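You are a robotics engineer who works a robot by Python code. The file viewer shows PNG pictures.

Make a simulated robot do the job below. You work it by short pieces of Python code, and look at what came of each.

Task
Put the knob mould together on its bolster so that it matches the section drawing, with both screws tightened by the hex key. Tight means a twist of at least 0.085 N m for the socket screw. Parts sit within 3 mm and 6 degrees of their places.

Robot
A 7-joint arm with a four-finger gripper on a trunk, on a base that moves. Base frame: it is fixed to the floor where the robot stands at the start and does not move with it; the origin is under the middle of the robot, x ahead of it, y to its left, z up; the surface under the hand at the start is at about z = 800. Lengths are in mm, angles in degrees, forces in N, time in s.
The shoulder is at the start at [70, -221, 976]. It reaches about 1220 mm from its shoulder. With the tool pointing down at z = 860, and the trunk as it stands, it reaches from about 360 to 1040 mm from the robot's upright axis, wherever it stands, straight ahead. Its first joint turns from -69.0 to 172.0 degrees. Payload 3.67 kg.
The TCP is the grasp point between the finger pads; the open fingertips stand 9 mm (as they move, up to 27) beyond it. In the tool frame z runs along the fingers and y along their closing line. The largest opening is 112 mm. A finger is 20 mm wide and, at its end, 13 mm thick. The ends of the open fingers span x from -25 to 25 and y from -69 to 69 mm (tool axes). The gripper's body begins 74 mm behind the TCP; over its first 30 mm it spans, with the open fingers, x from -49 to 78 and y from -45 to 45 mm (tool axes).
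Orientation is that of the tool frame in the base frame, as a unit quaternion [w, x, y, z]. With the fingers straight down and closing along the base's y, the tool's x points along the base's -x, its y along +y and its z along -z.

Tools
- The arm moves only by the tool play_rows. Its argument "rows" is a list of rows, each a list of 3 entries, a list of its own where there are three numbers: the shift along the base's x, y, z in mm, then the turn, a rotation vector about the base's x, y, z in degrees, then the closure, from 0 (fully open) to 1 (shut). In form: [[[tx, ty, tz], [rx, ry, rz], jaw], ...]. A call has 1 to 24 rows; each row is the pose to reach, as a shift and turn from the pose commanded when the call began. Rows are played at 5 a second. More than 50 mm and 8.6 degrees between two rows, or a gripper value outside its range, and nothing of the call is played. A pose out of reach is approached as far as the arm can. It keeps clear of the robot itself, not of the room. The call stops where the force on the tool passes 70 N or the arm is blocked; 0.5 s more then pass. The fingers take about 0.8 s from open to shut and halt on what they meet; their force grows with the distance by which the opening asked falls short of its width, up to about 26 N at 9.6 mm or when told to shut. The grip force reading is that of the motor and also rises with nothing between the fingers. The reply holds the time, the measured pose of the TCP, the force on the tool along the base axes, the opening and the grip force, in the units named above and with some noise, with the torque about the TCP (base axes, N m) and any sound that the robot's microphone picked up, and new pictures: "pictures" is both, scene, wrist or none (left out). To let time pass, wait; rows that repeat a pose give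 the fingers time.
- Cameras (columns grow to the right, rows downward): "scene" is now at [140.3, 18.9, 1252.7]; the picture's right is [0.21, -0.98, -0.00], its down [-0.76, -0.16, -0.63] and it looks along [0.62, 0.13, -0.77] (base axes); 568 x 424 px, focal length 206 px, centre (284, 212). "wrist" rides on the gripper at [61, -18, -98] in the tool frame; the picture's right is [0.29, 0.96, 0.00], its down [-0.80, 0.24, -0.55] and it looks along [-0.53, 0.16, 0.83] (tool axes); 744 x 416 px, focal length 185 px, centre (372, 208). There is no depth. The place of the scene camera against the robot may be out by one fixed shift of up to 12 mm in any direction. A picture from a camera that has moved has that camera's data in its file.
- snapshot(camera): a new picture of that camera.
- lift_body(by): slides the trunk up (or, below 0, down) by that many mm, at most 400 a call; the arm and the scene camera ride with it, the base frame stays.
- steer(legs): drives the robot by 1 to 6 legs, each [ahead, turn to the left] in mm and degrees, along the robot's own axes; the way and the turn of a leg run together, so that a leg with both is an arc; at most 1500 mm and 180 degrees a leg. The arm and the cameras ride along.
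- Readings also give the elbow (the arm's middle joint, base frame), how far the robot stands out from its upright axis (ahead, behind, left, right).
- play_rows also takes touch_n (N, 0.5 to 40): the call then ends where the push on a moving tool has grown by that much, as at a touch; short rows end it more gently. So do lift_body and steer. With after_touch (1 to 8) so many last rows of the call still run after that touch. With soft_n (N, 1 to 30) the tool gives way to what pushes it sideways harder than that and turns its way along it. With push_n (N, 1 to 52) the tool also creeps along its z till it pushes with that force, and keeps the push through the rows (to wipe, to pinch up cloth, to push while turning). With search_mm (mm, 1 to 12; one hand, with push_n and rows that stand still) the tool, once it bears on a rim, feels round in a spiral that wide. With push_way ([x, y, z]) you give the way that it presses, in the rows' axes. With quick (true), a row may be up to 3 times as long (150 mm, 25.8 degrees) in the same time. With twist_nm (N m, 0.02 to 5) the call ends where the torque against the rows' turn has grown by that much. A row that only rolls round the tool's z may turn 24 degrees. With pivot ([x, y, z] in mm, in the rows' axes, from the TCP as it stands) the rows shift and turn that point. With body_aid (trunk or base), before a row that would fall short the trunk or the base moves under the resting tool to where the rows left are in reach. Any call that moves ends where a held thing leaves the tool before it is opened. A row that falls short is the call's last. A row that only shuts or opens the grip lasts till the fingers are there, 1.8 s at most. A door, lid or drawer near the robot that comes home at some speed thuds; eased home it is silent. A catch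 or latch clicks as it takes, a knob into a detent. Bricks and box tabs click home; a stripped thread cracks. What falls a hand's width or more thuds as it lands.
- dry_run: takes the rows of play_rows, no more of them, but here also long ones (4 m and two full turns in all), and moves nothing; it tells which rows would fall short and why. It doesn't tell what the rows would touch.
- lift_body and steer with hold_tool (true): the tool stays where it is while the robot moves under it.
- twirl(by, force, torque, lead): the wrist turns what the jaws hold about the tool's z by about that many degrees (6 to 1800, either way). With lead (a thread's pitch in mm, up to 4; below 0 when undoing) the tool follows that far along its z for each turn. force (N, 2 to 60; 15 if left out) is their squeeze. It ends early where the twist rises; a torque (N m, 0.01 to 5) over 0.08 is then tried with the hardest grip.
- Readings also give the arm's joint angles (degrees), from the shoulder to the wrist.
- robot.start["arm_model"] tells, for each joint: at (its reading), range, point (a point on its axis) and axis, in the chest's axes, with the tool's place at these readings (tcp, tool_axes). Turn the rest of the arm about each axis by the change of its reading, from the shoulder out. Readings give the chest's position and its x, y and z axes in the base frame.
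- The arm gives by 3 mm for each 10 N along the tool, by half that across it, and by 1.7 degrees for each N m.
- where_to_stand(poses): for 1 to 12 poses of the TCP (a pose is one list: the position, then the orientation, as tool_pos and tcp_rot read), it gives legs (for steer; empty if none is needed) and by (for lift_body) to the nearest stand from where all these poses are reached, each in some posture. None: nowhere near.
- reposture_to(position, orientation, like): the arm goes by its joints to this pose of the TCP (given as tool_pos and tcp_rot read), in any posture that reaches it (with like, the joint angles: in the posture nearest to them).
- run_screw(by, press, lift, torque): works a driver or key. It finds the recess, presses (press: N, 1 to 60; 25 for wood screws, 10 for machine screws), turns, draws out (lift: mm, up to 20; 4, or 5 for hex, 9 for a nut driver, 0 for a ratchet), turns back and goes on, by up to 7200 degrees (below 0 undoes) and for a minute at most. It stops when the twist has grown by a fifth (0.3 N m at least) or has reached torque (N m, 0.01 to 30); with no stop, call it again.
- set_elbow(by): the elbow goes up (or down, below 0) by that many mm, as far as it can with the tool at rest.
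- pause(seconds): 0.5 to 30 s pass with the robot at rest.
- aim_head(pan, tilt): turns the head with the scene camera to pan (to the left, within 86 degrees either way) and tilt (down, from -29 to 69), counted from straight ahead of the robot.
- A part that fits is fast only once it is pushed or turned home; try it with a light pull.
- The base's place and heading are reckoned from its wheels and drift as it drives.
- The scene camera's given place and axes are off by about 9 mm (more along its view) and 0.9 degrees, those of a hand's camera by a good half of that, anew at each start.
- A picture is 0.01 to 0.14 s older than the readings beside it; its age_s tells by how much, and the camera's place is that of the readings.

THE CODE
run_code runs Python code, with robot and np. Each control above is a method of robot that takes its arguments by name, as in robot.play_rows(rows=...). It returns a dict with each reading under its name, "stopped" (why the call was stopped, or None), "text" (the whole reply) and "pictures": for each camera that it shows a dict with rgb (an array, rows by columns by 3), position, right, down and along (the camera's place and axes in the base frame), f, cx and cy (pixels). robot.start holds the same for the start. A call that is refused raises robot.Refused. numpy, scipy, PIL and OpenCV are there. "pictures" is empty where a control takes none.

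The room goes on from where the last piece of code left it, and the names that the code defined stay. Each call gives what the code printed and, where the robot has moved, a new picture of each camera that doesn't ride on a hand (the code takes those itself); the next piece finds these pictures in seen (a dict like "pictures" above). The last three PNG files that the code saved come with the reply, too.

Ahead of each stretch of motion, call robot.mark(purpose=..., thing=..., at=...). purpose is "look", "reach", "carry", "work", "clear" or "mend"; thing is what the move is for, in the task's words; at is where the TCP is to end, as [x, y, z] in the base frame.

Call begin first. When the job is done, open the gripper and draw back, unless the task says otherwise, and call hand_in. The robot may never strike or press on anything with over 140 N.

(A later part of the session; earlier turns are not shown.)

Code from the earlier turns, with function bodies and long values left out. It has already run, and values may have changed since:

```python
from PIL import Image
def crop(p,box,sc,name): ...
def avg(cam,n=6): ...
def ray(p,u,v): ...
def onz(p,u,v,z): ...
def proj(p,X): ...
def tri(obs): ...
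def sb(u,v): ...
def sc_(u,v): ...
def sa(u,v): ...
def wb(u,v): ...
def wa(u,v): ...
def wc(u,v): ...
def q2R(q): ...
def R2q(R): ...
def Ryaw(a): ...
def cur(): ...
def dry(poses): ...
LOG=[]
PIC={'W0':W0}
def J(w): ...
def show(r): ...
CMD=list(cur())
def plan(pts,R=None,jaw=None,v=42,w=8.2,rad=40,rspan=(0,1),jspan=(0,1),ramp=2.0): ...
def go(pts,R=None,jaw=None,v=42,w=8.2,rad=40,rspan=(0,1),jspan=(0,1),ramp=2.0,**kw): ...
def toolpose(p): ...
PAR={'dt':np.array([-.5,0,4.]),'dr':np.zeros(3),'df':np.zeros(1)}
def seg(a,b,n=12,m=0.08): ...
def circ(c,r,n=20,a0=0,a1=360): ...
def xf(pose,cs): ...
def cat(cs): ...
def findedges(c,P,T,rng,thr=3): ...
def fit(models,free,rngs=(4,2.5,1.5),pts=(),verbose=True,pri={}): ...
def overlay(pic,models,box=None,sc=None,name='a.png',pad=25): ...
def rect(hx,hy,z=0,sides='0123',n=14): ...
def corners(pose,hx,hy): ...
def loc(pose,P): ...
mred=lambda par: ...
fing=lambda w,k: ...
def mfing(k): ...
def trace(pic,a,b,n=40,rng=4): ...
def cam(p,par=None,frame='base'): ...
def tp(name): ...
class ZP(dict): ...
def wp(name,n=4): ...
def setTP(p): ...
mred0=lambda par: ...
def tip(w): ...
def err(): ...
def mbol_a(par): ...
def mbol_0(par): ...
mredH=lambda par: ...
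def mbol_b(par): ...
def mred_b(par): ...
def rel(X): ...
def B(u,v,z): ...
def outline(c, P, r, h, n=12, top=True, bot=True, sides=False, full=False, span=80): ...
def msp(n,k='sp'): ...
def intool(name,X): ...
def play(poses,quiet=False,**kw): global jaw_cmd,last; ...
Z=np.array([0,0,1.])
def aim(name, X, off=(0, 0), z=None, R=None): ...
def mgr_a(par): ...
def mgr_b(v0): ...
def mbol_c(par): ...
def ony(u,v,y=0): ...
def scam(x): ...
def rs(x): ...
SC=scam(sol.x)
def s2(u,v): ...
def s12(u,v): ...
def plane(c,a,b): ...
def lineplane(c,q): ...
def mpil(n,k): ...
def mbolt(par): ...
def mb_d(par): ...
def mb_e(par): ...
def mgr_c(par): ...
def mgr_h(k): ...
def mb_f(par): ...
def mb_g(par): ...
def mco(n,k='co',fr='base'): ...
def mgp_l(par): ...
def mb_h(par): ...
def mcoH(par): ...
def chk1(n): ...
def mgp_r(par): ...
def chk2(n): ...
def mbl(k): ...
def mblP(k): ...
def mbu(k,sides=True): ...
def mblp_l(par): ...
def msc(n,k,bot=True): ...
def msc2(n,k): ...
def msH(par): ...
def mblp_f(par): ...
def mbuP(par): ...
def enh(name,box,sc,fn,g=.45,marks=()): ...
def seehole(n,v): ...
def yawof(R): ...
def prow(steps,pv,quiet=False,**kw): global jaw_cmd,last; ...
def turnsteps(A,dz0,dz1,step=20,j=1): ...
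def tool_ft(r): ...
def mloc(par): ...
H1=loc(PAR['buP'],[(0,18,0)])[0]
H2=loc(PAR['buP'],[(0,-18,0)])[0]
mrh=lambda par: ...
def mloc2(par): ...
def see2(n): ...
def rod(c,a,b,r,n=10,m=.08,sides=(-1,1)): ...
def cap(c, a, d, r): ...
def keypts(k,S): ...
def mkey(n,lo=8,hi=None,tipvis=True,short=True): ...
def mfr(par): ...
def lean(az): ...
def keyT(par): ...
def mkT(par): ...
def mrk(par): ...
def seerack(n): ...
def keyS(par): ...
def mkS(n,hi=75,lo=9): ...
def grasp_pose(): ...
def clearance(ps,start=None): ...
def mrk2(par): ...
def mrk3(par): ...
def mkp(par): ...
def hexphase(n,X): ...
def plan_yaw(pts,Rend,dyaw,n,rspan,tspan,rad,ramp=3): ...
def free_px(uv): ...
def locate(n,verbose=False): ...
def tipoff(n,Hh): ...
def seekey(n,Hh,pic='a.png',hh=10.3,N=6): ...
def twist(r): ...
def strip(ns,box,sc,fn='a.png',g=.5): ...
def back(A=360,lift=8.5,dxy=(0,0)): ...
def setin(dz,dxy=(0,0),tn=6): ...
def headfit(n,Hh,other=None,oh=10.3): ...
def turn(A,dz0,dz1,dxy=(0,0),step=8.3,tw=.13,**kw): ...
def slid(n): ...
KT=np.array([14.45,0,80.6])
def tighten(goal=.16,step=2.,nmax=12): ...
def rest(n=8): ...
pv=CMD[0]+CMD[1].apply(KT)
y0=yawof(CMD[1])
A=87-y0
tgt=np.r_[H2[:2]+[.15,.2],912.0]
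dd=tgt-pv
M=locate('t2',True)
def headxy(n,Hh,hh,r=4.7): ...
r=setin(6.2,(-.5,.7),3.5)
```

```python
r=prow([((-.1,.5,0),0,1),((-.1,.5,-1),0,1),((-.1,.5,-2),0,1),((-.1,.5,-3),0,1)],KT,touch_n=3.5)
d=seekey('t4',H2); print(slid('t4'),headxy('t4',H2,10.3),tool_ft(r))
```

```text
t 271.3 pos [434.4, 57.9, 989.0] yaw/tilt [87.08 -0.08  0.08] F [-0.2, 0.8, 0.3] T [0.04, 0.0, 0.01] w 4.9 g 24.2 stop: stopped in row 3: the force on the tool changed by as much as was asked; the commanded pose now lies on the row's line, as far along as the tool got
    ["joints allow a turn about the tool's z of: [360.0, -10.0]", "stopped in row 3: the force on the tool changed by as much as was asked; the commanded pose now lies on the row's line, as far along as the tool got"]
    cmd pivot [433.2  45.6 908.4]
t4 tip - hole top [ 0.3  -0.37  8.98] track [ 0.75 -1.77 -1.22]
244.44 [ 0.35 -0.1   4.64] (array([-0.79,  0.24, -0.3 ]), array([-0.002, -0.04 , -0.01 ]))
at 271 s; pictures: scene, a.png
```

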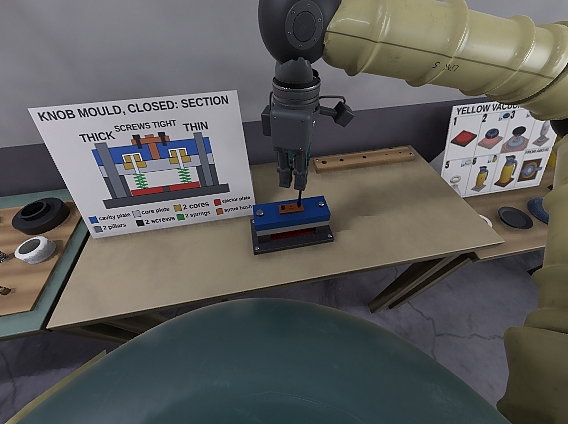

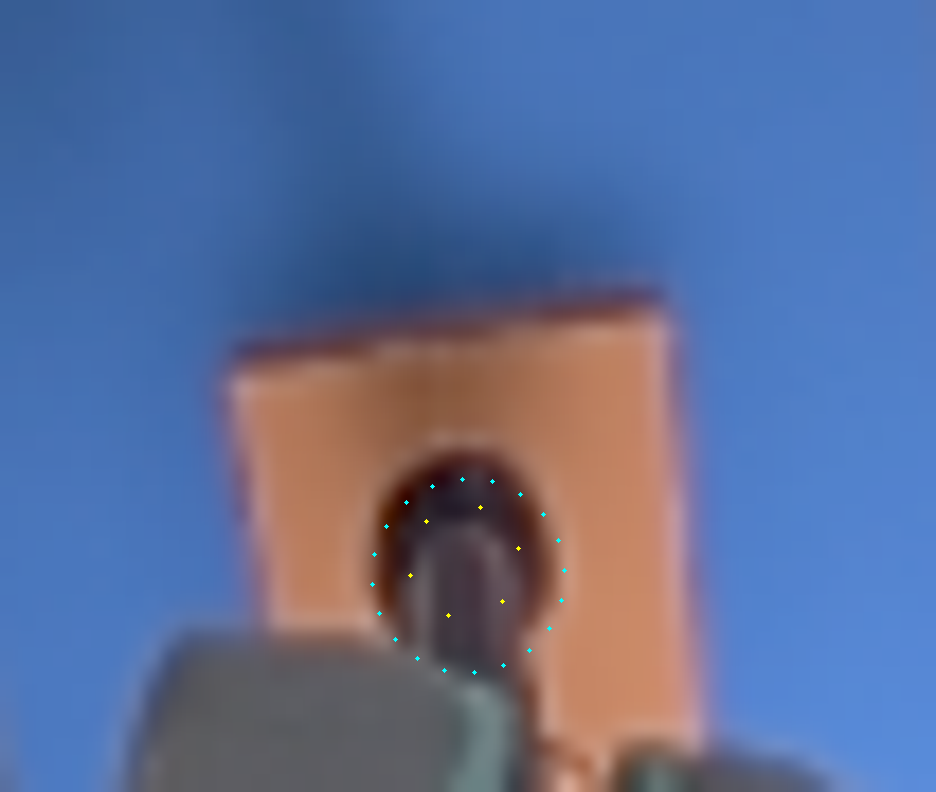

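```python
r=prow([((-.2,.75,0),0,1),((-.2,.75,-1),0,1),((-.2,.75,-2),0,1),((-.2,.75,-3),0,1)],KT,touch_n=3.5)
d=seekey('t5',H2); print(slid('t5'),headxy('t5',H2,10.3),tool_ft(r))
```

```text
t 272.5 pos [433.9, 59.2, 989.4] yaw/tilt [87.08 -0.08  0.08] F [-0.1, 0.2, 0.9] T [-0.01, 0.04, -0.02] w 4.9 g 23.8 stop: stopped in row 3: the force on the tool changed by as much as was asked; the commanded pose now lies on the row's line, as far along as the tool got
    ["joints allow a turn about the tool's z of: [360.0, -10.0]", "stopped in row 3: the force on the tool changed by as much as was asked; the commanded pose now lies on the row's line, as far along as the tool got"]
    cmd pivot [433.   46.4 908.8]
t5 tip - hole top [0.32 0.4  9.22] track [ 0.97 -1.75 -1.38]
244.56 [0.21 0.04 4.71] (array([-0.2 ,  0.11, -0.9 ]), array([-0.039,  0.012,  0.02 ]))
at 272 s; pictures: scene, a.png
```

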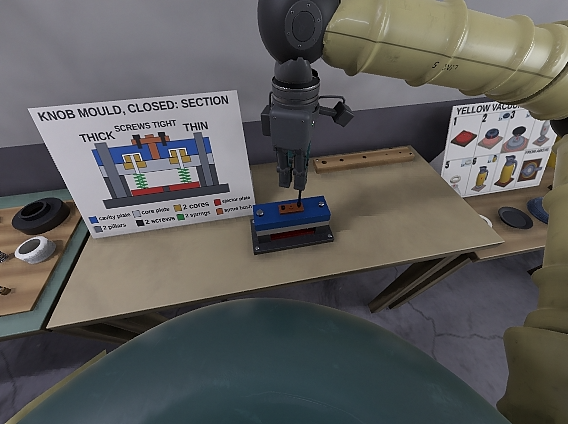

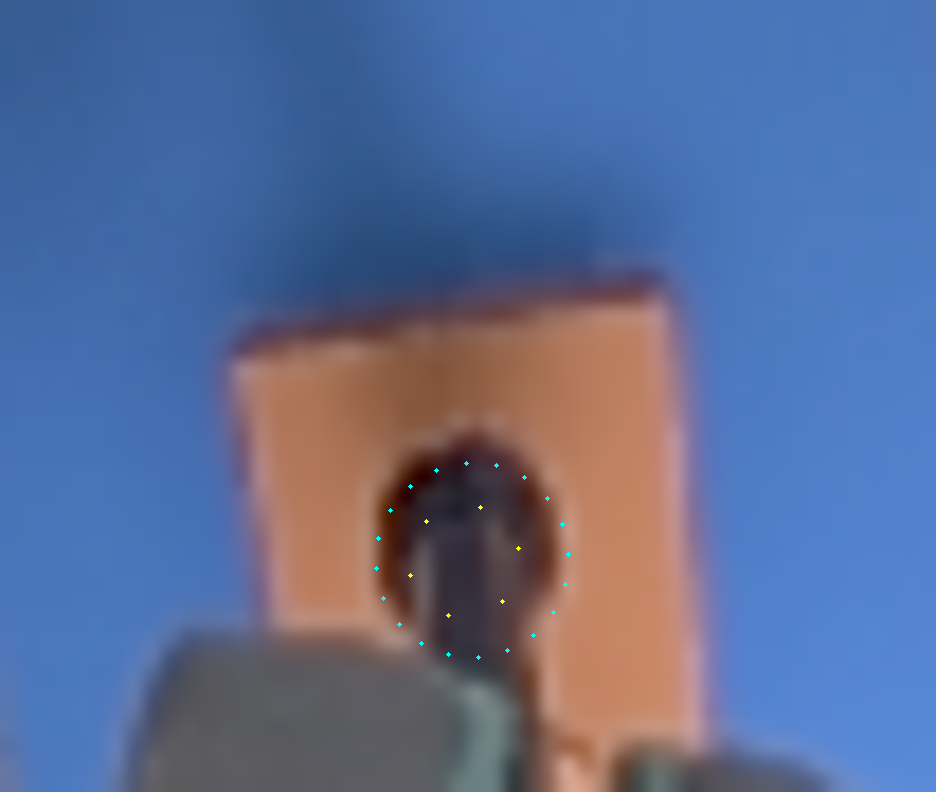

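```python
for n in ['w10','w11','w12','w13','w14','w15','w16','w17','w18','w19','w20','w21','w22','t1','t2','t3','t4','t5']:
    p=PIC[n]; Hh=H1 if n not in ('t2','t3','t4','t5') else H2
    cp=p['CMD'][0]+p['CMD'][1].apply(KT)
    print(n,round(yawof(p['CMD'][1])),'cmd-H',(cp-Hh).round(1),'RD-cmd',(p['RD'][0]+p['RD'][1].apply(KT)-cp).round(1),'TP-cmd',(p['TP'][0]+p['TP'][1].apply(KT)-cp).round(1),'tip-H',tipoff(n,Hh).round(1))
ims=[]
for n in ['w11','w14','w17','w20','w21','w19']:
    u,v=proj(cam(n),(H2+10.3*Z)[None])[0]; b=(int(u)-9,int(v)-11,int(u)+10,int(v)+8)
    im=(255*np.clip(PIC[n]['rgb']/140.,0,1)**.8).astype(np.uint8)
    ims.append(np.array(Image.fromarray(im).crop(b).resize((304,304),Image.BICUBIC)))
Image.fromarray(np.vstack([np.hstack(ims[:3]),np.hstack(ims[3:])])).save('a.png')
```

```text
w10 88 cmd-H [ 0.1  1.5 13.9] RD-cmd [0.2 0.3 1.6] TP-cmd [0.2 0.9 1.2] tip-H [ 0.1  2.4 14.1]
w11 88 cmd-H [ 0.1  1.5 10.4] RD-cmd [-0.5  0.9  0. ] TP-cmd [-0.4  1.1 -0.2] tip-H [0.1 2.1 8.9]
w12 88 cmd-H [ 0.2 -0.2  5.8] RD-cmd [-0.2  1.5  0.5] TP-cmd [0.7 0.9 0.4] tip-H [0.1 0.5 5.6]
w13 88 cmd-H [ 0.2 -0.2  4.8] RD-cmd [ 0.3 -0.2 -0.7] TP-cmd [ 0.9  0.3 -0.7] tip-H [ 0.6 -0.   3.8]
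w14 88 cmd-H [ 0.2 -0.2 12.3] RD-cmd [-0.6  0.1 -0.2] TP-cmd [-0.1 -0.2 -0.7] tip-H [-0.  -0.7 11.2]
w15 88 cmd-H [ 0.7 -0.1  5.3] RD-cmd [-1.3 -0.2  1.1] TP-cmd [-0.9 -0.1  0.7] tip-H [ 0.3 -0.1  5.1]
w16 88 cmd-H [ 0.4 -0.1  4. ] RD-cmd [-0.6  1.   0. ] TP-cmd [-0.3  0.6 -0.7] tip-H [-0.3  0.3  2.5]
w17 88 cmd-H [ 0.7 -0.1 12. ] RD-cmd [ 0.6 -0.2 -0.7] TP-cmd [ 0.  -0.1 -0.6] tip-H [ 0.8  0.  11.3]
w18 88 cmd-H [ 0.3 -0.   4.4] RD-cmd [-1.1  1.  -0.2] TP-cmd [-0.4  0.   0.3] tip-H [-0.   0.2  3.6]
w19 88 cmd-H [ 0.3 -0.   3.3] RD-cmd [-0.1 -0.1 -0.9] TP-cmd [ 0.   0.3 -0.8] tip-H [0.3 0.5 1.6]
w20 88 cmd-H [ 0.3 -0.  11.3] RD-cmd [-0.4  0.1 -1. ] TP-cmd [-0.1 -0.4 -0.8] tip-H [ 0.7 -0.4 10.5]
w21 88 cmd-H [-0.1  0.4  3.4] RD-cmd [-0.3  0.   0. ] TP-cmd [-0.4 -0.1  0.2] tip-H [-0.1  0.4  3.1]
w22 -4 cmd-H [-0.1  0.4  3. ] RD-cmd [-0.7 -0.2 -1. ] TP-cmd [ 0.  -0.3 -1.4] tip-H [ 0.9 -0.   2.1]
t1 -12 cmd-H [-0.1  0.4  3. ] RD-cmd [-0.8 -0.9 -0.2] TP-cmd [-1.1 -1.4 -0.9] tip-H [-0.3 -0.3  2.6]
t2 87 cmd-H [ 0.1  0.2 13.8] RD-cmd [-0.7 -0.1 -0.5] TP-cmd [ 0.  -0.1 -0.8] tip-H [ 0.8 -0.9 12. ]
t3 87 cmd-H [-0.4  0.9 10.2] RD-cmd [ 0.5 -2.1  0. ] TP-cmd [ 0.2 -2.4 -0.4] tip-H [ 0.3 -0.8  9. ]
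t4 87 cmd-H [-0.5  1.4 10.2] RD-cmd [ 0.6 -2.1  0. ] TP-cmd [ 0.3 -2.4 -0.4] tip-H [ 0.3 -0.4  9. ]
t5 87 cmd-H [-0.7  2.2 10.6] RD-cmd [ 0.3 -1.5  0. ] TP-cmd [ 0.4 -1.  -0.4] tip-H [0.3 0.4 9.2]
at 272 s; pictures: a.png
```

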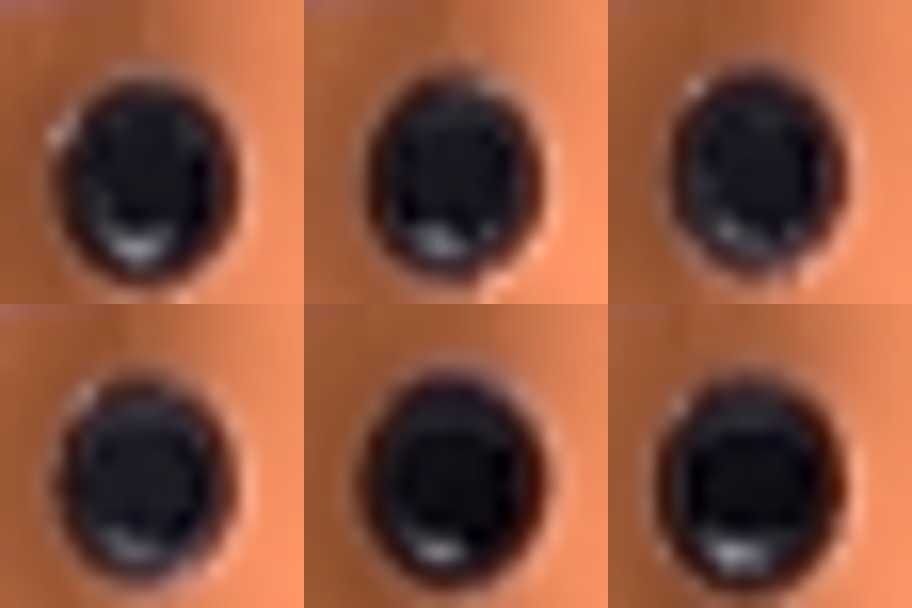

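```python
st=turnsteps(-180,0,0,8.3); st=[((.3*min(1,(i+1)/12),-1.4*min(1,(i+1)/12),0),a,j) for i,(s,a,j) in enumerate(st)]
r=prow(st,KT,push_n=3,twist_nm=.1); print(twist(r),tool_ft(r))
d=seekey('t6',H2); print(slid('t6'),headxy('t6',H2,10.3))
```

```text
t 277.5 pos [431.5, 29.6, 985.4] yaw/tilt [-92.84  -0.08  -0.25] F [0.5, -0.4, 0.6] T [0.03, -0.03, -0.02] w 4.9 g 24.8 stop: None
    ["joints allow a turn about the tool's z of: [200.0, -190.0]"]
    cmd pivot [433.3  45.  904.6]
-0.013 (array([-0.38,  0.52, -0.6 ]), array([-0.028,  0.031,  0.02 ]))
t6 tip - hole top [ 0.42 -0.13  5.22] track [ 0.77 -0.88 -1.22]
244.9 [ 0.   -0.04  4.68]
at 277 s; pictures: scene, a.png
```

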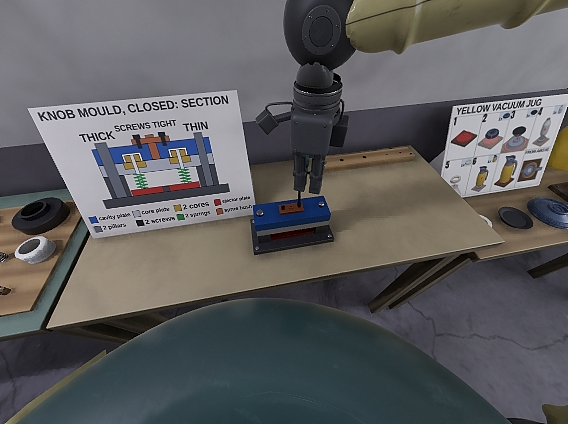

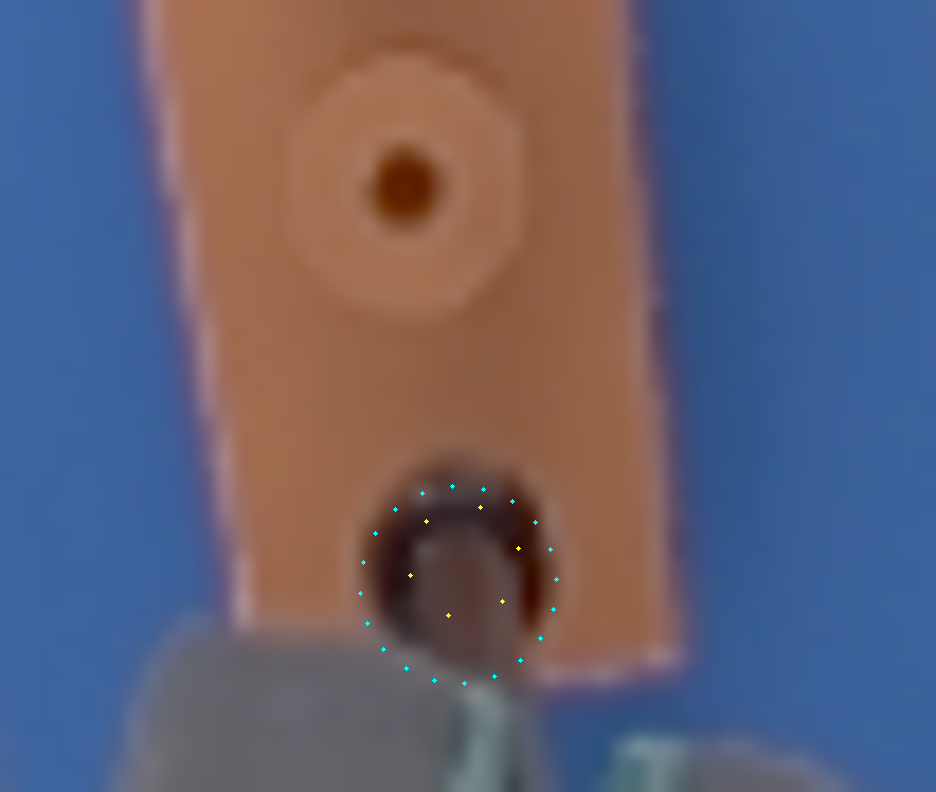

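```python
print(headfit('t6',H1)); enh('t6',(340,70,410,165),9,'b.png',.7)
r=turn(-180,-.2,-.5,dxy=(0,-.3),step=16.5,quick=True,tw=.1)
if not r['stopped']:
    d=seekey('t7',H2,None); print(slid('t7'),headxy('t7',H2,9.7))
    r=back(360,7.5)
    d=seekey('t8',H2,hh=9.7); print(slid('t8'),headxy('t8',H2,9.7),headfit('t8',H2))
```

```text
{'side': np.float64(-0.26), 'under_head': np.float64(1.67), 'corr': np.float64(0.12)}
t 280.3 pos [435.0, 56.8, 985.0] yaw/tilt [87.24  0.16  0.17] F [-0.9, 1.6, 1.1] T [0.02, 0.05, -0.02] w 4.9 g 23.8 stop: None
    ["joints allow a turn about the tool's z of: [20.0, -360.0]"]
    cmd pivot [433.3  44.7 903.9]
twist -0.006
t7 tip - hole top [ 0.5  -1.13  5.09] track [ 0.85 -1.58 -0.65]
244.83 [0.38 0.09 4.65]
t 285.0 pos [434.6, 59.5, 991.5] yaw/tilt [87.08 -0.08  0.08] F [-0.5, 0.8, -0.3] T [-0.02, -0.03, -0.03] w 4.9 g 24.1 stop: None
    ["joints allow a turn about the tool's z of: [360.0, -10.0]"]
    cmd pivot [433.3  44.7 911.4]
t8 tip - hole top [ 0.48 -0.08 12.18] track [ 0.83 -0.53 -1.06]
244.88 [0.36 0.01 4.7 ] {'side': np.float64(1.3), 'under_head': np.float64(3.3), 'corr': np.float64(5.68)}
at 285 s; pictures: scene, b.png, a.png
```

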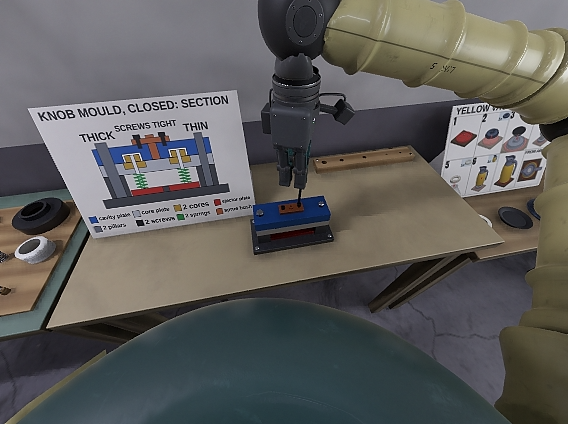

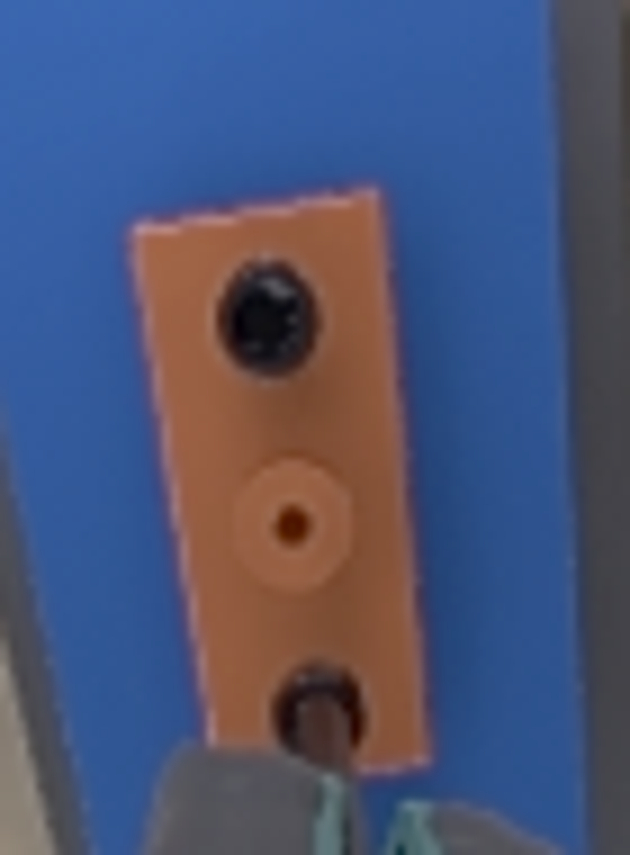

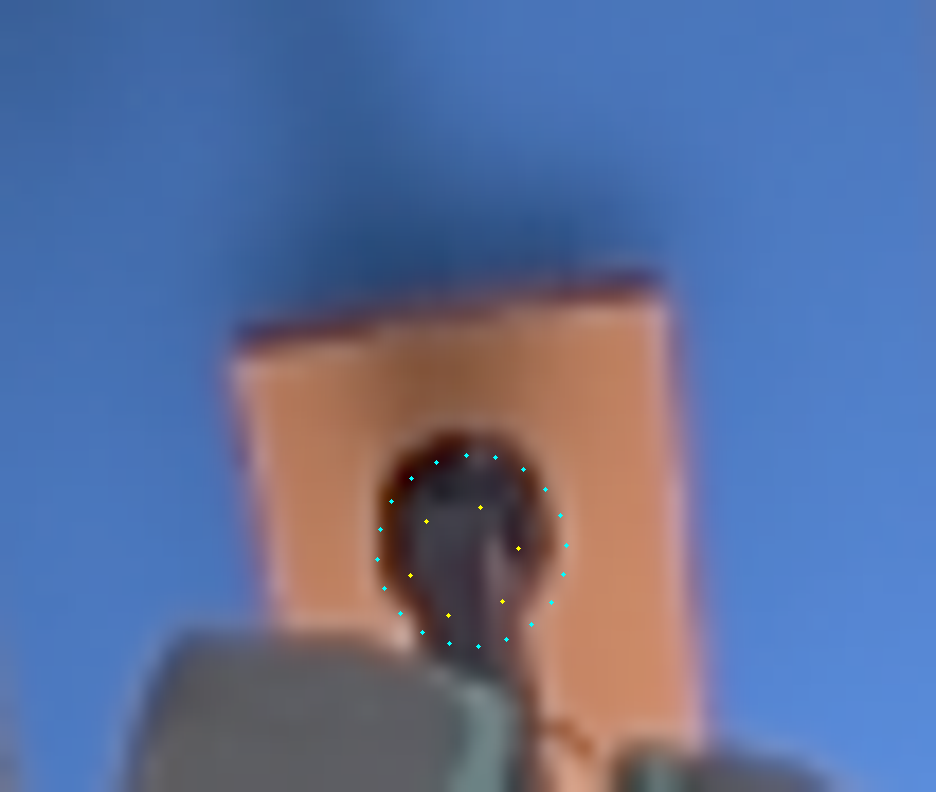

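```python
r=setin(7.3,np.clip(.6*([0.1,.1]-d[:2]),-.8,.8),3.5)
d=seekey('t9',H2,hh=9.5); print(slid('t9'))
if not r['stopped']:
    r=turn(-360,0,-1.0,step=16.5,quick=True,tw=.1)
    d=seekey('t10',H2,hh=8.5); print(slid('t10'))
```

```text
t 286.1 pos [433.8, 58.6, 985.3] yaw/tilt [87.08 -0.    0.16] F [-0.3, 0.8, -0.1] T [0.02, 0.03, -0.03] w 4.9 g 24.5 stop: None
    ["joints allow a turn about the tool's z of: [360.0, -10.0]"]
    cmd pivot [433.   44.8 904.1]
t9 tip - hole top [ 0.15 -0.13  5.63] track [ 0.73 -0.69 -0.31]
245.09
t 291.2 pos [433.5, 58.9, 983.6] yaw/tilt [87.16  0.16  0.  ] F [-0.9, 0.6, 0.0] T [-0.03, 0.09, -0.05] w 4.9 g 24.6 stop: None
    ["joints allow a turn about the tool's z of: [20.0, -360.0]"]
    cmd pivot [433.   44.8 903.1]
twist -0.036
t10 tip - hole top [0.81 0.37 3.53] track [ 1.39 -0.19 -1.41]
245.13
at 291 s; pictures: scene, a.png
```

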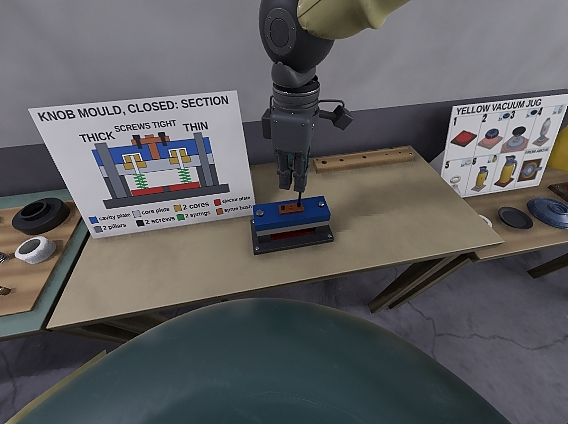

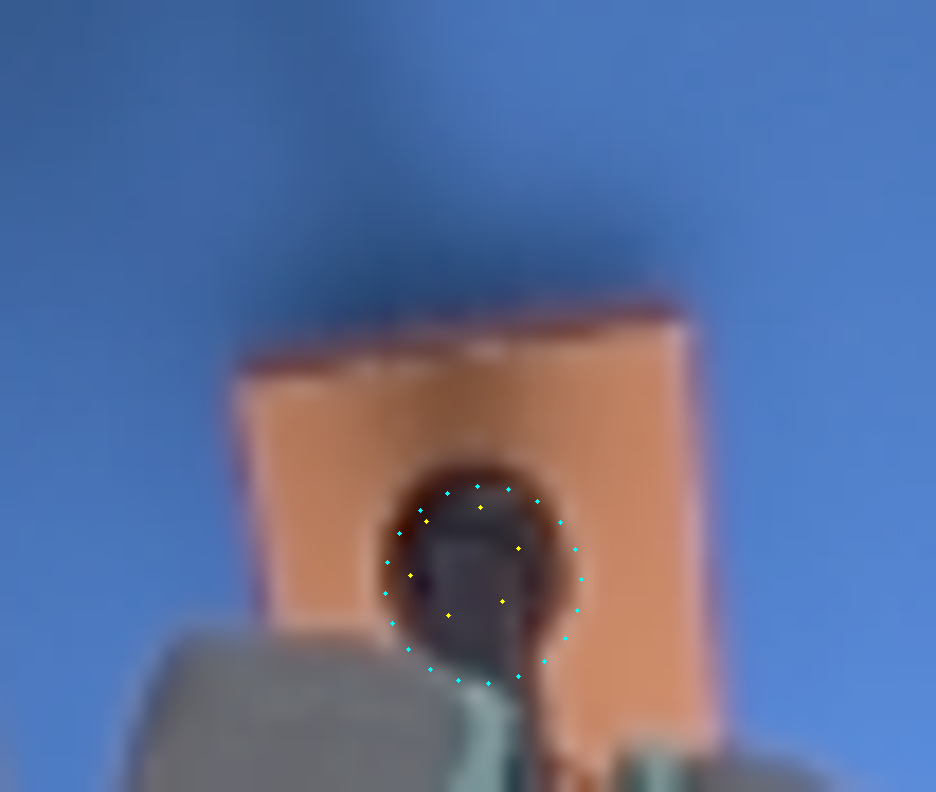

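```python
r=back(360,7.5)
d=seekey('t11',H2,hh=8.5); print(slid('t11'),headfit('t11',H2))
r=setin(7.4,np.clip(.5*([0.15,.1]-d[:2]),-.8,.8),3.5)
d=seekey('t12',H2,hh=8.5); print(slid('t12'))
if not r['stopped']:
    r=turn(-360,0,-1.0,step=16.5,quick=True,tw=.1)
    d=seekey('t13',H2,hh=7.5); print(slid('t13'))
```

```text
t 295.9 pos [435.0, 56.9, 990.4] yaw/tilt [86.92  0.16  0.17] F [0.1, 0.1, -0.4] T [0.01, 0.02, 0.01] w 4.9 g 24.3 stop: None
    ["joints allow a turn about the tool's z of: [360.0, -10.0]"]
    cmd pivot [433.   44.8 910.6]
t11 tip - hole top [ 1.61 -1.2  10.9 ] track [ 2.19 -1.76 -1.54]
245.19 {'side': np.float64(0.43), 'under_head': np.float64(2.77), 'corr': np.float64(5.24)}
t 297.4 pos [433.9, 58.9, 985.3] yaw/tilt [87.08  0.07  0.25] F [0.2, 0.6, -0.6] T [0.07, 0.0, -0.02] w 4.9 g 24.1 stop: stopped in row 4: the force on the tool changed by as much as was asked; the commanded pose now lies on the row's line, as far along as the tool got
    ["joints allow a turn about the tool's z of: [360.0, -10.0]", "stopped in row 4: the force on the tool changed by as much as was asked; the commanded pose now lies on the row's line, as far along as the tool got"]
    cmd pivot [432.3  45.5 904.6]
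t12 tip - hole top [-0.09  0.11  5.14] track [ 1.22 -1.1  -1.32]
245.31
at 297 s; pictures: scene, a.png
```

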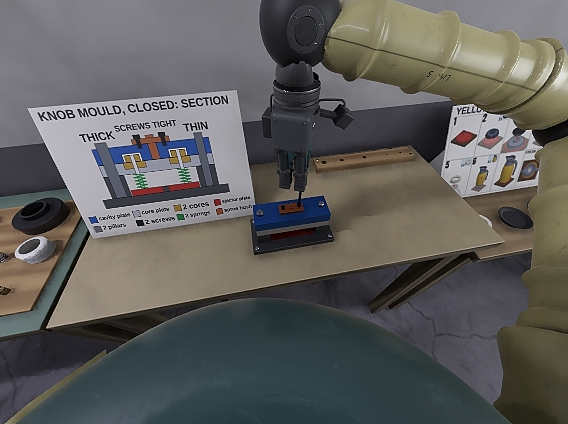

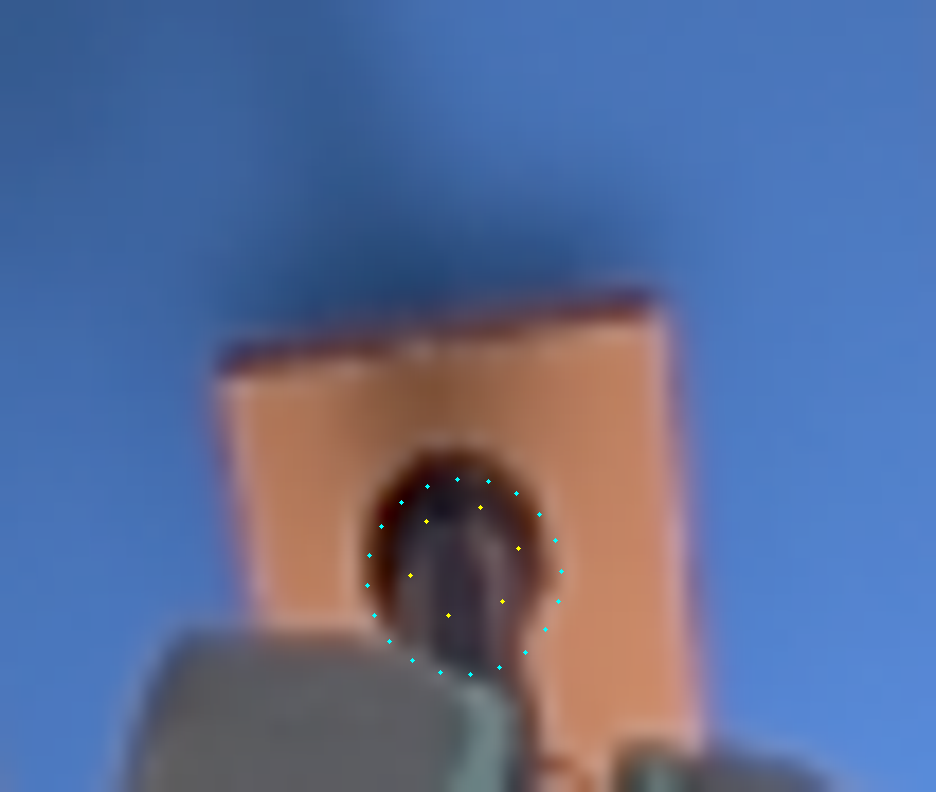

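```python
r=turn(-360,-1.3,-1.2,dxy=(.4,-.4),step=16.5,quick=True,tw=.1)
d=seekey('t13',H2,hh=7.5); print(slid('t13'),tool_ft(r))
```

```text
t 302.3 pos [433.9, 59.8, 983.1] yaw/tilt [86.92  0.08  0.08] F [-1.5, 1.0, -1.3] T [0.05, 0.04, -0.03] w 4.9 g 24.4 stop: None
    ["joints allow a turn about the tool's z of: [20.0, -360.0]"]
    cmd pivot [432.7  45.1 902.1]
twist -0.008
t13 tip - hole top [0.84 0.32 3.31] track [ 1.75 -0.5  -0.65]
245.14 (array([-0.92,  1.55,  1.3 ]), array([-0.043, -0.048,  0.03 ]))
at 302 s; pictures: scene, a.png
```

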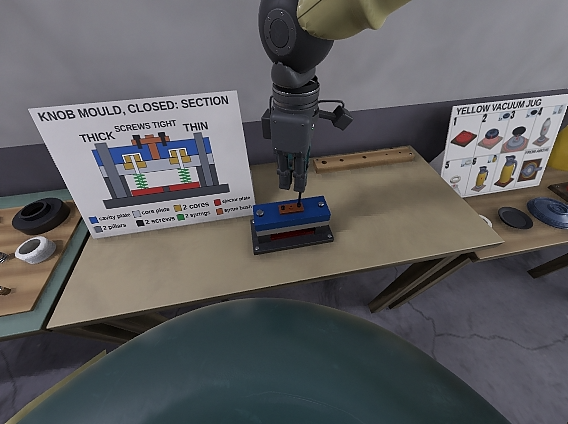

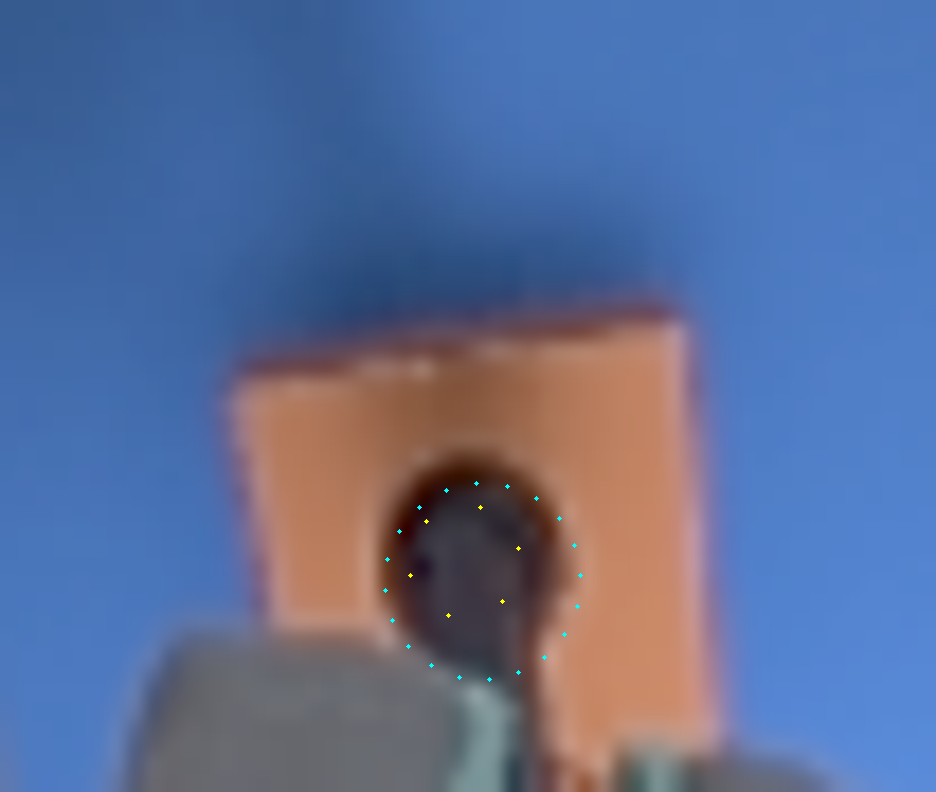

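```python
r=back(360,7.3)
d=seekey('t14',H2,hh=7.5); print(slid('t14'),headfit('t14',H2))
r=setin(7.3,np.clip(.4*([0.15,.1]-d[:2]),-.6,.6),3.5)
d=seekey('t15',H2,hh=7.5); print(slid('t15'))
if not r['stopped']:
    r=turn(-180,0,-.5,tw=.1)
    if not r['stopped']: r=turn(-180,0,-.5,tw=.1)
    d=seekey('t16',H2,hh=6.5); print(slid('t16'))
```

```text
t 306.8 pos [433.6, 58.2, 990.6] yaw/tilt [87.16 -0.08  0.08] F [1.0, 0.4, -0.2] T [0.01, 0.0, 0.01] w 4.9 g 23.9 stop: None
    ["joints allow a turn about the tool's z of: [360.0, -10.0]"]
    cmd pivot [432.7  45.1 909.4]
t14 tip - hole top [ 0.29 -0.46 11.16] track [ 1.2  -1.27 -0.11]
245.13 {'side': np.float64(1.4), 'under_head': np.float64(1.05), 'corr': np.float64(2.16)}
t 307.9 pos [434.4, 58.8, 983.9] yaw/tilt [87.08 -0.    0.16] F [0.2, 0.6, 0.9] T [0.02, -0.02, 0.03] w 4.9 g 24.6 stop: None
    ["joints allow a turn about the tool's z of: [360.0, -10.0]"]
    cmd pivot [432.6  45.3 902.1]
t15 tip - hole top [ 0.08 -0.52  4.44] track [ 1.05 -1.55  0.48]
245.15
t 312.9 pos [432.3, 31.6, 983.3] yaw/tilt [-92.76  -0.07  -0.41] F [0.3, 0.7, -0.1] T [-0.02, -0.04, -0.01] w 4.9 g 24.1 stop: None
    ["joints allow a turn about the tool's z of: [200.0, -190.0]"]
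    cmd pivot [432.6  45.3 901.6]
twist -0.006
t 317.9 pos [433.0, 58.7, 981.7] yaw/tilt [87.25 -0.57  0.07] F [0.6, 1.5, -3.5] T [0.07, -0.07, 0.0] w 4.9 g 23.9 stop: None
    ["joints allow a turn about the tool's z of: [20.0, -360.0]"]
    cmd pivot [432.6  45.3 901.1]
twist -0.009
t16 tip - hole top [ 0.26 -0.36  2.18] track [ 1.23 -1.4  -0.78]
245.09
at 318 s; pictures: scene, a.png
```

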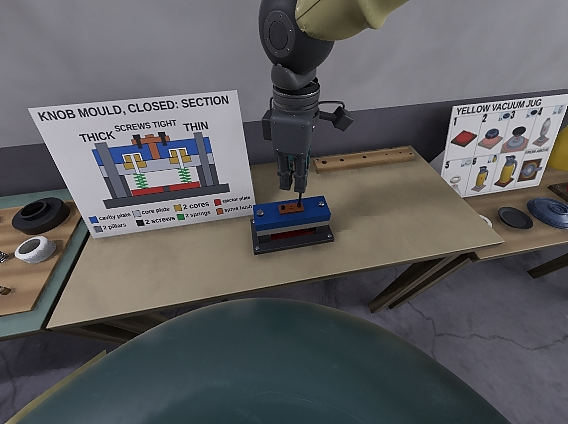

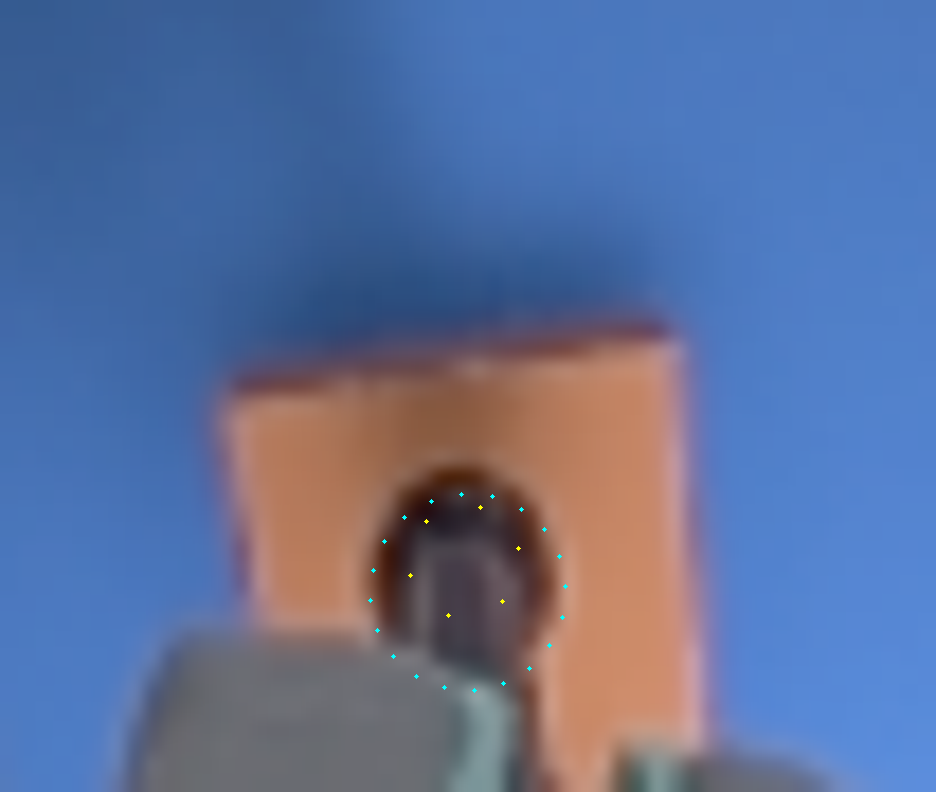

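```python
r=back(360,7.3)
d=seekey('t17',H2,hh=6.5); print(slid('t17'),headfit('t17',H2))
r=setin(7.5,np.clip(.4*([0.15,0]-d[:2]),-.6,.6),3.5)
d=seekey('t18',H2,hh=6.5); print(slid('t18'))
if not r['stopped']:
    r=turn(-180,0,-.4,tw=.1)
    d=seekey('t19',H2,hh=6); print(slid('t19'))
```

```text
t 322.5 pos [432.8, 59.5, 990.0] yaw/tilt [87.24 -0.24 -0.09] F [-0.3, 0.0, 0.6] T [0.0, 0.0, 0.02] w 4.9 g 24.1 stop: None
    ["joints allow a turn about the tool's z of: [360.0, -10.0]"]
    cmd pivot [432.6  45.3 908.4]
t17 tip - hole top [-0.55 -0.53 10.56] track [ 0.41 -1.56  0.3 ]
245.08 {'side': np.float64(-0.72), 'under_head': np.float64(0.21), 'corr': np.float64(2.61)}
t 323.8 pos [433.0, 58.6, 981.4] yaw/tilt [87.08 -0.09  0.24] F [0.0, 0.1, -1.0] T [0.04, 0.04, 0.01] w 4.9 g 23.7 stop: None
    ["joints allow a turn about the tool's z of: [360.0, -10.0]"]
    cmd pivot [432.9  45.5 900.9]
t18 tip - hole top [ 0.17 -0.    2.21] track [ 0.86 -1.25 -0.56]
245.13
t 328.9 pos [432.8, 29.8, 981.3] yaw/tilt [-92.92   0.25  -0.4 ] F [-0.8, -0.4, -3.3] T [-0.05, 0.02, 0.04] w 4.9 g 24.6 stop: None
    ["joints allow a turn about the tool's z of: [200.0, -190.0]"]
    cmd pivot [432.9  45.5 900.5]
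twist 0.029
t19 tip - hole top [0.42 0.27 1.21] track [ 1.1  -0.98 -1.15]
245.2
at 329 s; pictures: scene, a.png
```

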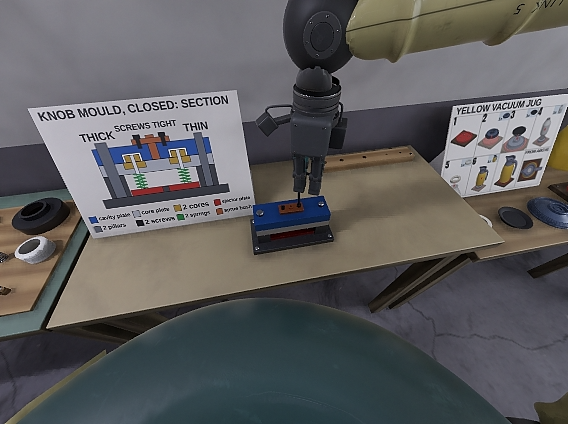

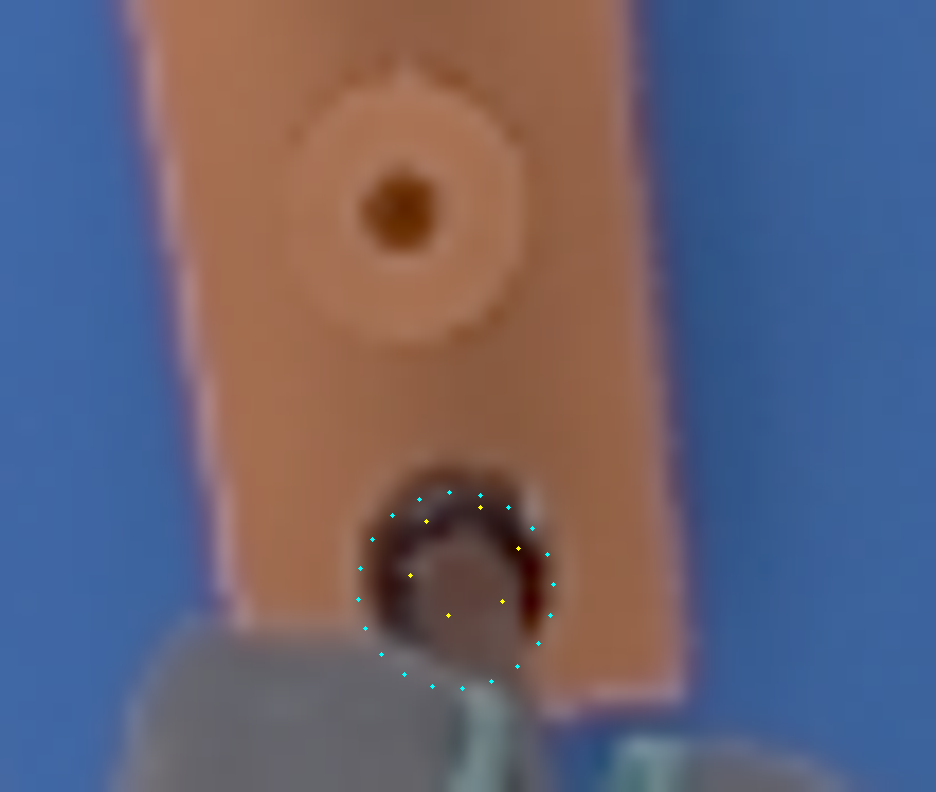

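```python
r=turn(-170,0,-.3,step=7.4,tw=.1)
print(rest(2))
d=seekey('t20',H2,hh=6); print(slid('t20'))
```

```text
t 333.9 pos [431.8, 58.0, 980.9] yaw/tilt [97.29  0.16 -0.01] F [0.1, 0.1, 1.0] T [-0.04, 0.0, -0.01] w 4.9 g 23.7 stop: None
    ["joints allow a turn about the tool's z of: [30.0, -360.0]"]
    cmd pivot [432.9  45.5 900.2]
twist -0.012
(array([0.  , 0.45, 0.7 ]), array([-0.01 , -0.015,  0.025]), array([0.012, 0.037]), np.float64(0.024))
t20 tip - hole top [-0.03  0.16  0.66] track [ 0.65 -1.08 -1.4 ]
245.12
at 335 s; pictures: scene, a.png
```

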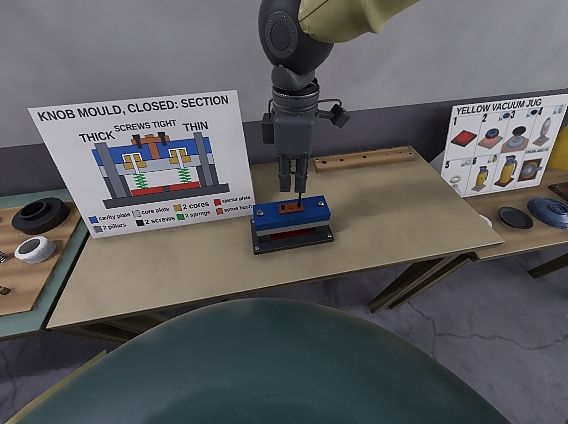

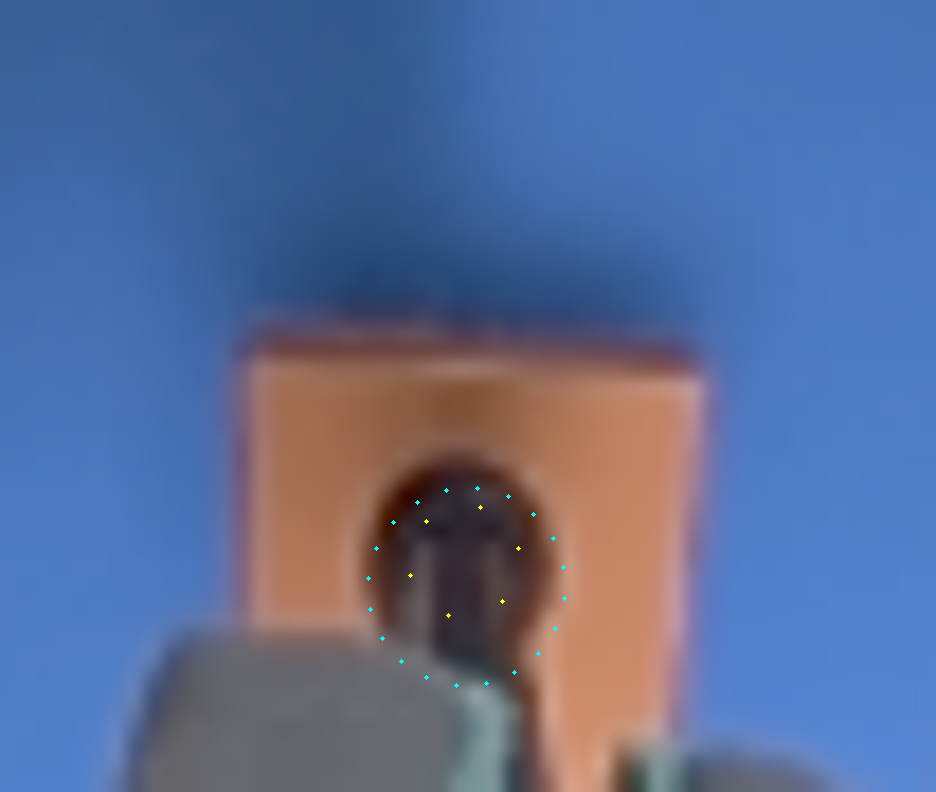

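```python
print(set(k for r_ in LOG for k in r_.keys()))
for r_ in LOG:
    for l in r_['text'].split('\n'):
        if any(w in l.lower() for w in ('sound','heard','crack','click','thud')): print(r_['time'],l)
sc=avg('scene',12); PIC['sx']=sc
u,v=proj(SC,np.array([H1+6*Z,H2+6*Z])).mean(0); print(u,v,sc['position'],SC['position'])
enh('sx',(int(u)-22,int(v)-14,int(u)+22,int(v)+14),22,'a.png',.7)
```

```text
{'mean force', 'stopped in row 3', 'grasp_force', 'stopped in row 14', 'time', 'stopped in row 12', 'stopped in row 11', 'grip_width', 'pictures', 'robot x, y, heading', 'stopped in row 7', 'stands out', 'stopped in row 4', 'text', 'stopped in row 10', 'stopped', 'joint angles', 'head pan, tilt', 'stopped in row 6', 'tcp_rot', 'torque', 'stopped in row 1', 'wrist_force', 'chest position', 'elbow', 'tool_pos', 'chest axes', "joints allow a turn about the tool's z of", 'trunk travel left (down, up)'}
290.8433362270506 206.11659209824057 [ 140.2   18.6 1250.7] [ 135.5148831    10.74277671 1255.00241716]
at 335 s; pictures: a.png
```

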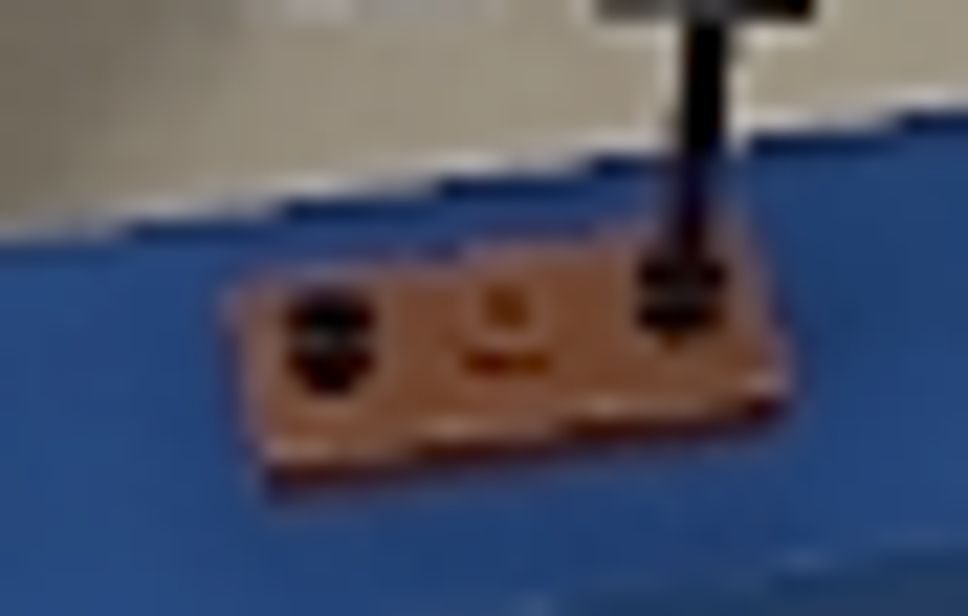

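```python
r=back(180,7.3)
d=seekey('t21',H2,hh=6); print(slid('t21'),headfit('t21',H2),headfit('t21',H1))
enh('t21',(340,70,410,165),9,'b.png',.7)
r=setin(7.0,np.clip(.4*([0.4,.1]-d[:2]),-.6,.6),3.5)
d=seekey('t22',H2,hh=6); print(slid('t22'))
if not r['stopped']:
    r=turn(-160,0,-.3,step=7,tw=.1)
    d=seekey('t23',H2,hh=6); print(slid('t23'))
```

```text
t 337.7 pos [435.1, 30.0, 988.5] yaw/tilt [-82.62   0.16  -0.01] F [0.9, -0.9, 0.3] T [-0.02, 0.01, 0.03] w 4.9 g 24.1 stop: None
    ["joints allow a turn about the tool's z of: [210.0, -180.0]"]
    cmd pivot [432.9  45.5 907.5]
t21 tip - hole top [0.51 0.84 8.08] track [ 1.19 -0.41 -1.28]
245.2 {'side': np.float64(-0.22), 'under_head': np.float64(-0.17), 'corr': np.float64(-0.22)} {'side': np.float64(-0.28), 'under_head': np.float64(3.53), 'corr': np.float64(3.38)}
t 338.8 pos [437.2, 29.7, 981.6] yaw/tilt [-82.78   0.    -0.  ] F [-0.6, -0.5, 0.5] T [-0.02, 0.0, 0.01] w 4.9 g 23.7 stop: None
    ["joints allow a turn about the tool's z of: [210.0, -180.0]"]
    cmd pivot [432.9  45.2 900.5]
t22 tip - hole top [0.57 0.44 1.9 ] track [ 1.3  -0.52 -0.46]
245.19
t 340.6 pos [426.0, 31.3, 980.9] yaw/tilt [-117.9     0.1    -0.06] F [0.1, -0.3, -0.6] T [-0.03, -0.04, -0.04] w 4.9 g 24.5 stop: stopped in row 7: the torque grew by the amount asked; the commanded pose is now the measured one
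    ["joints allow a turn about the tool's z of: [180.0, -220.0]", 'stopped in row 7: the torque grew by the amount asked; the commanded pose is now the measured one']
    cmd pivot [432.9  45.2 900.5]
twist -0.037
t23 tip - hole top [-0.27  0.4   1.49] track [ 0.46 -0.55 -0.81]
245.23
at 341 s; pictures: scene, b.png, a.png
```

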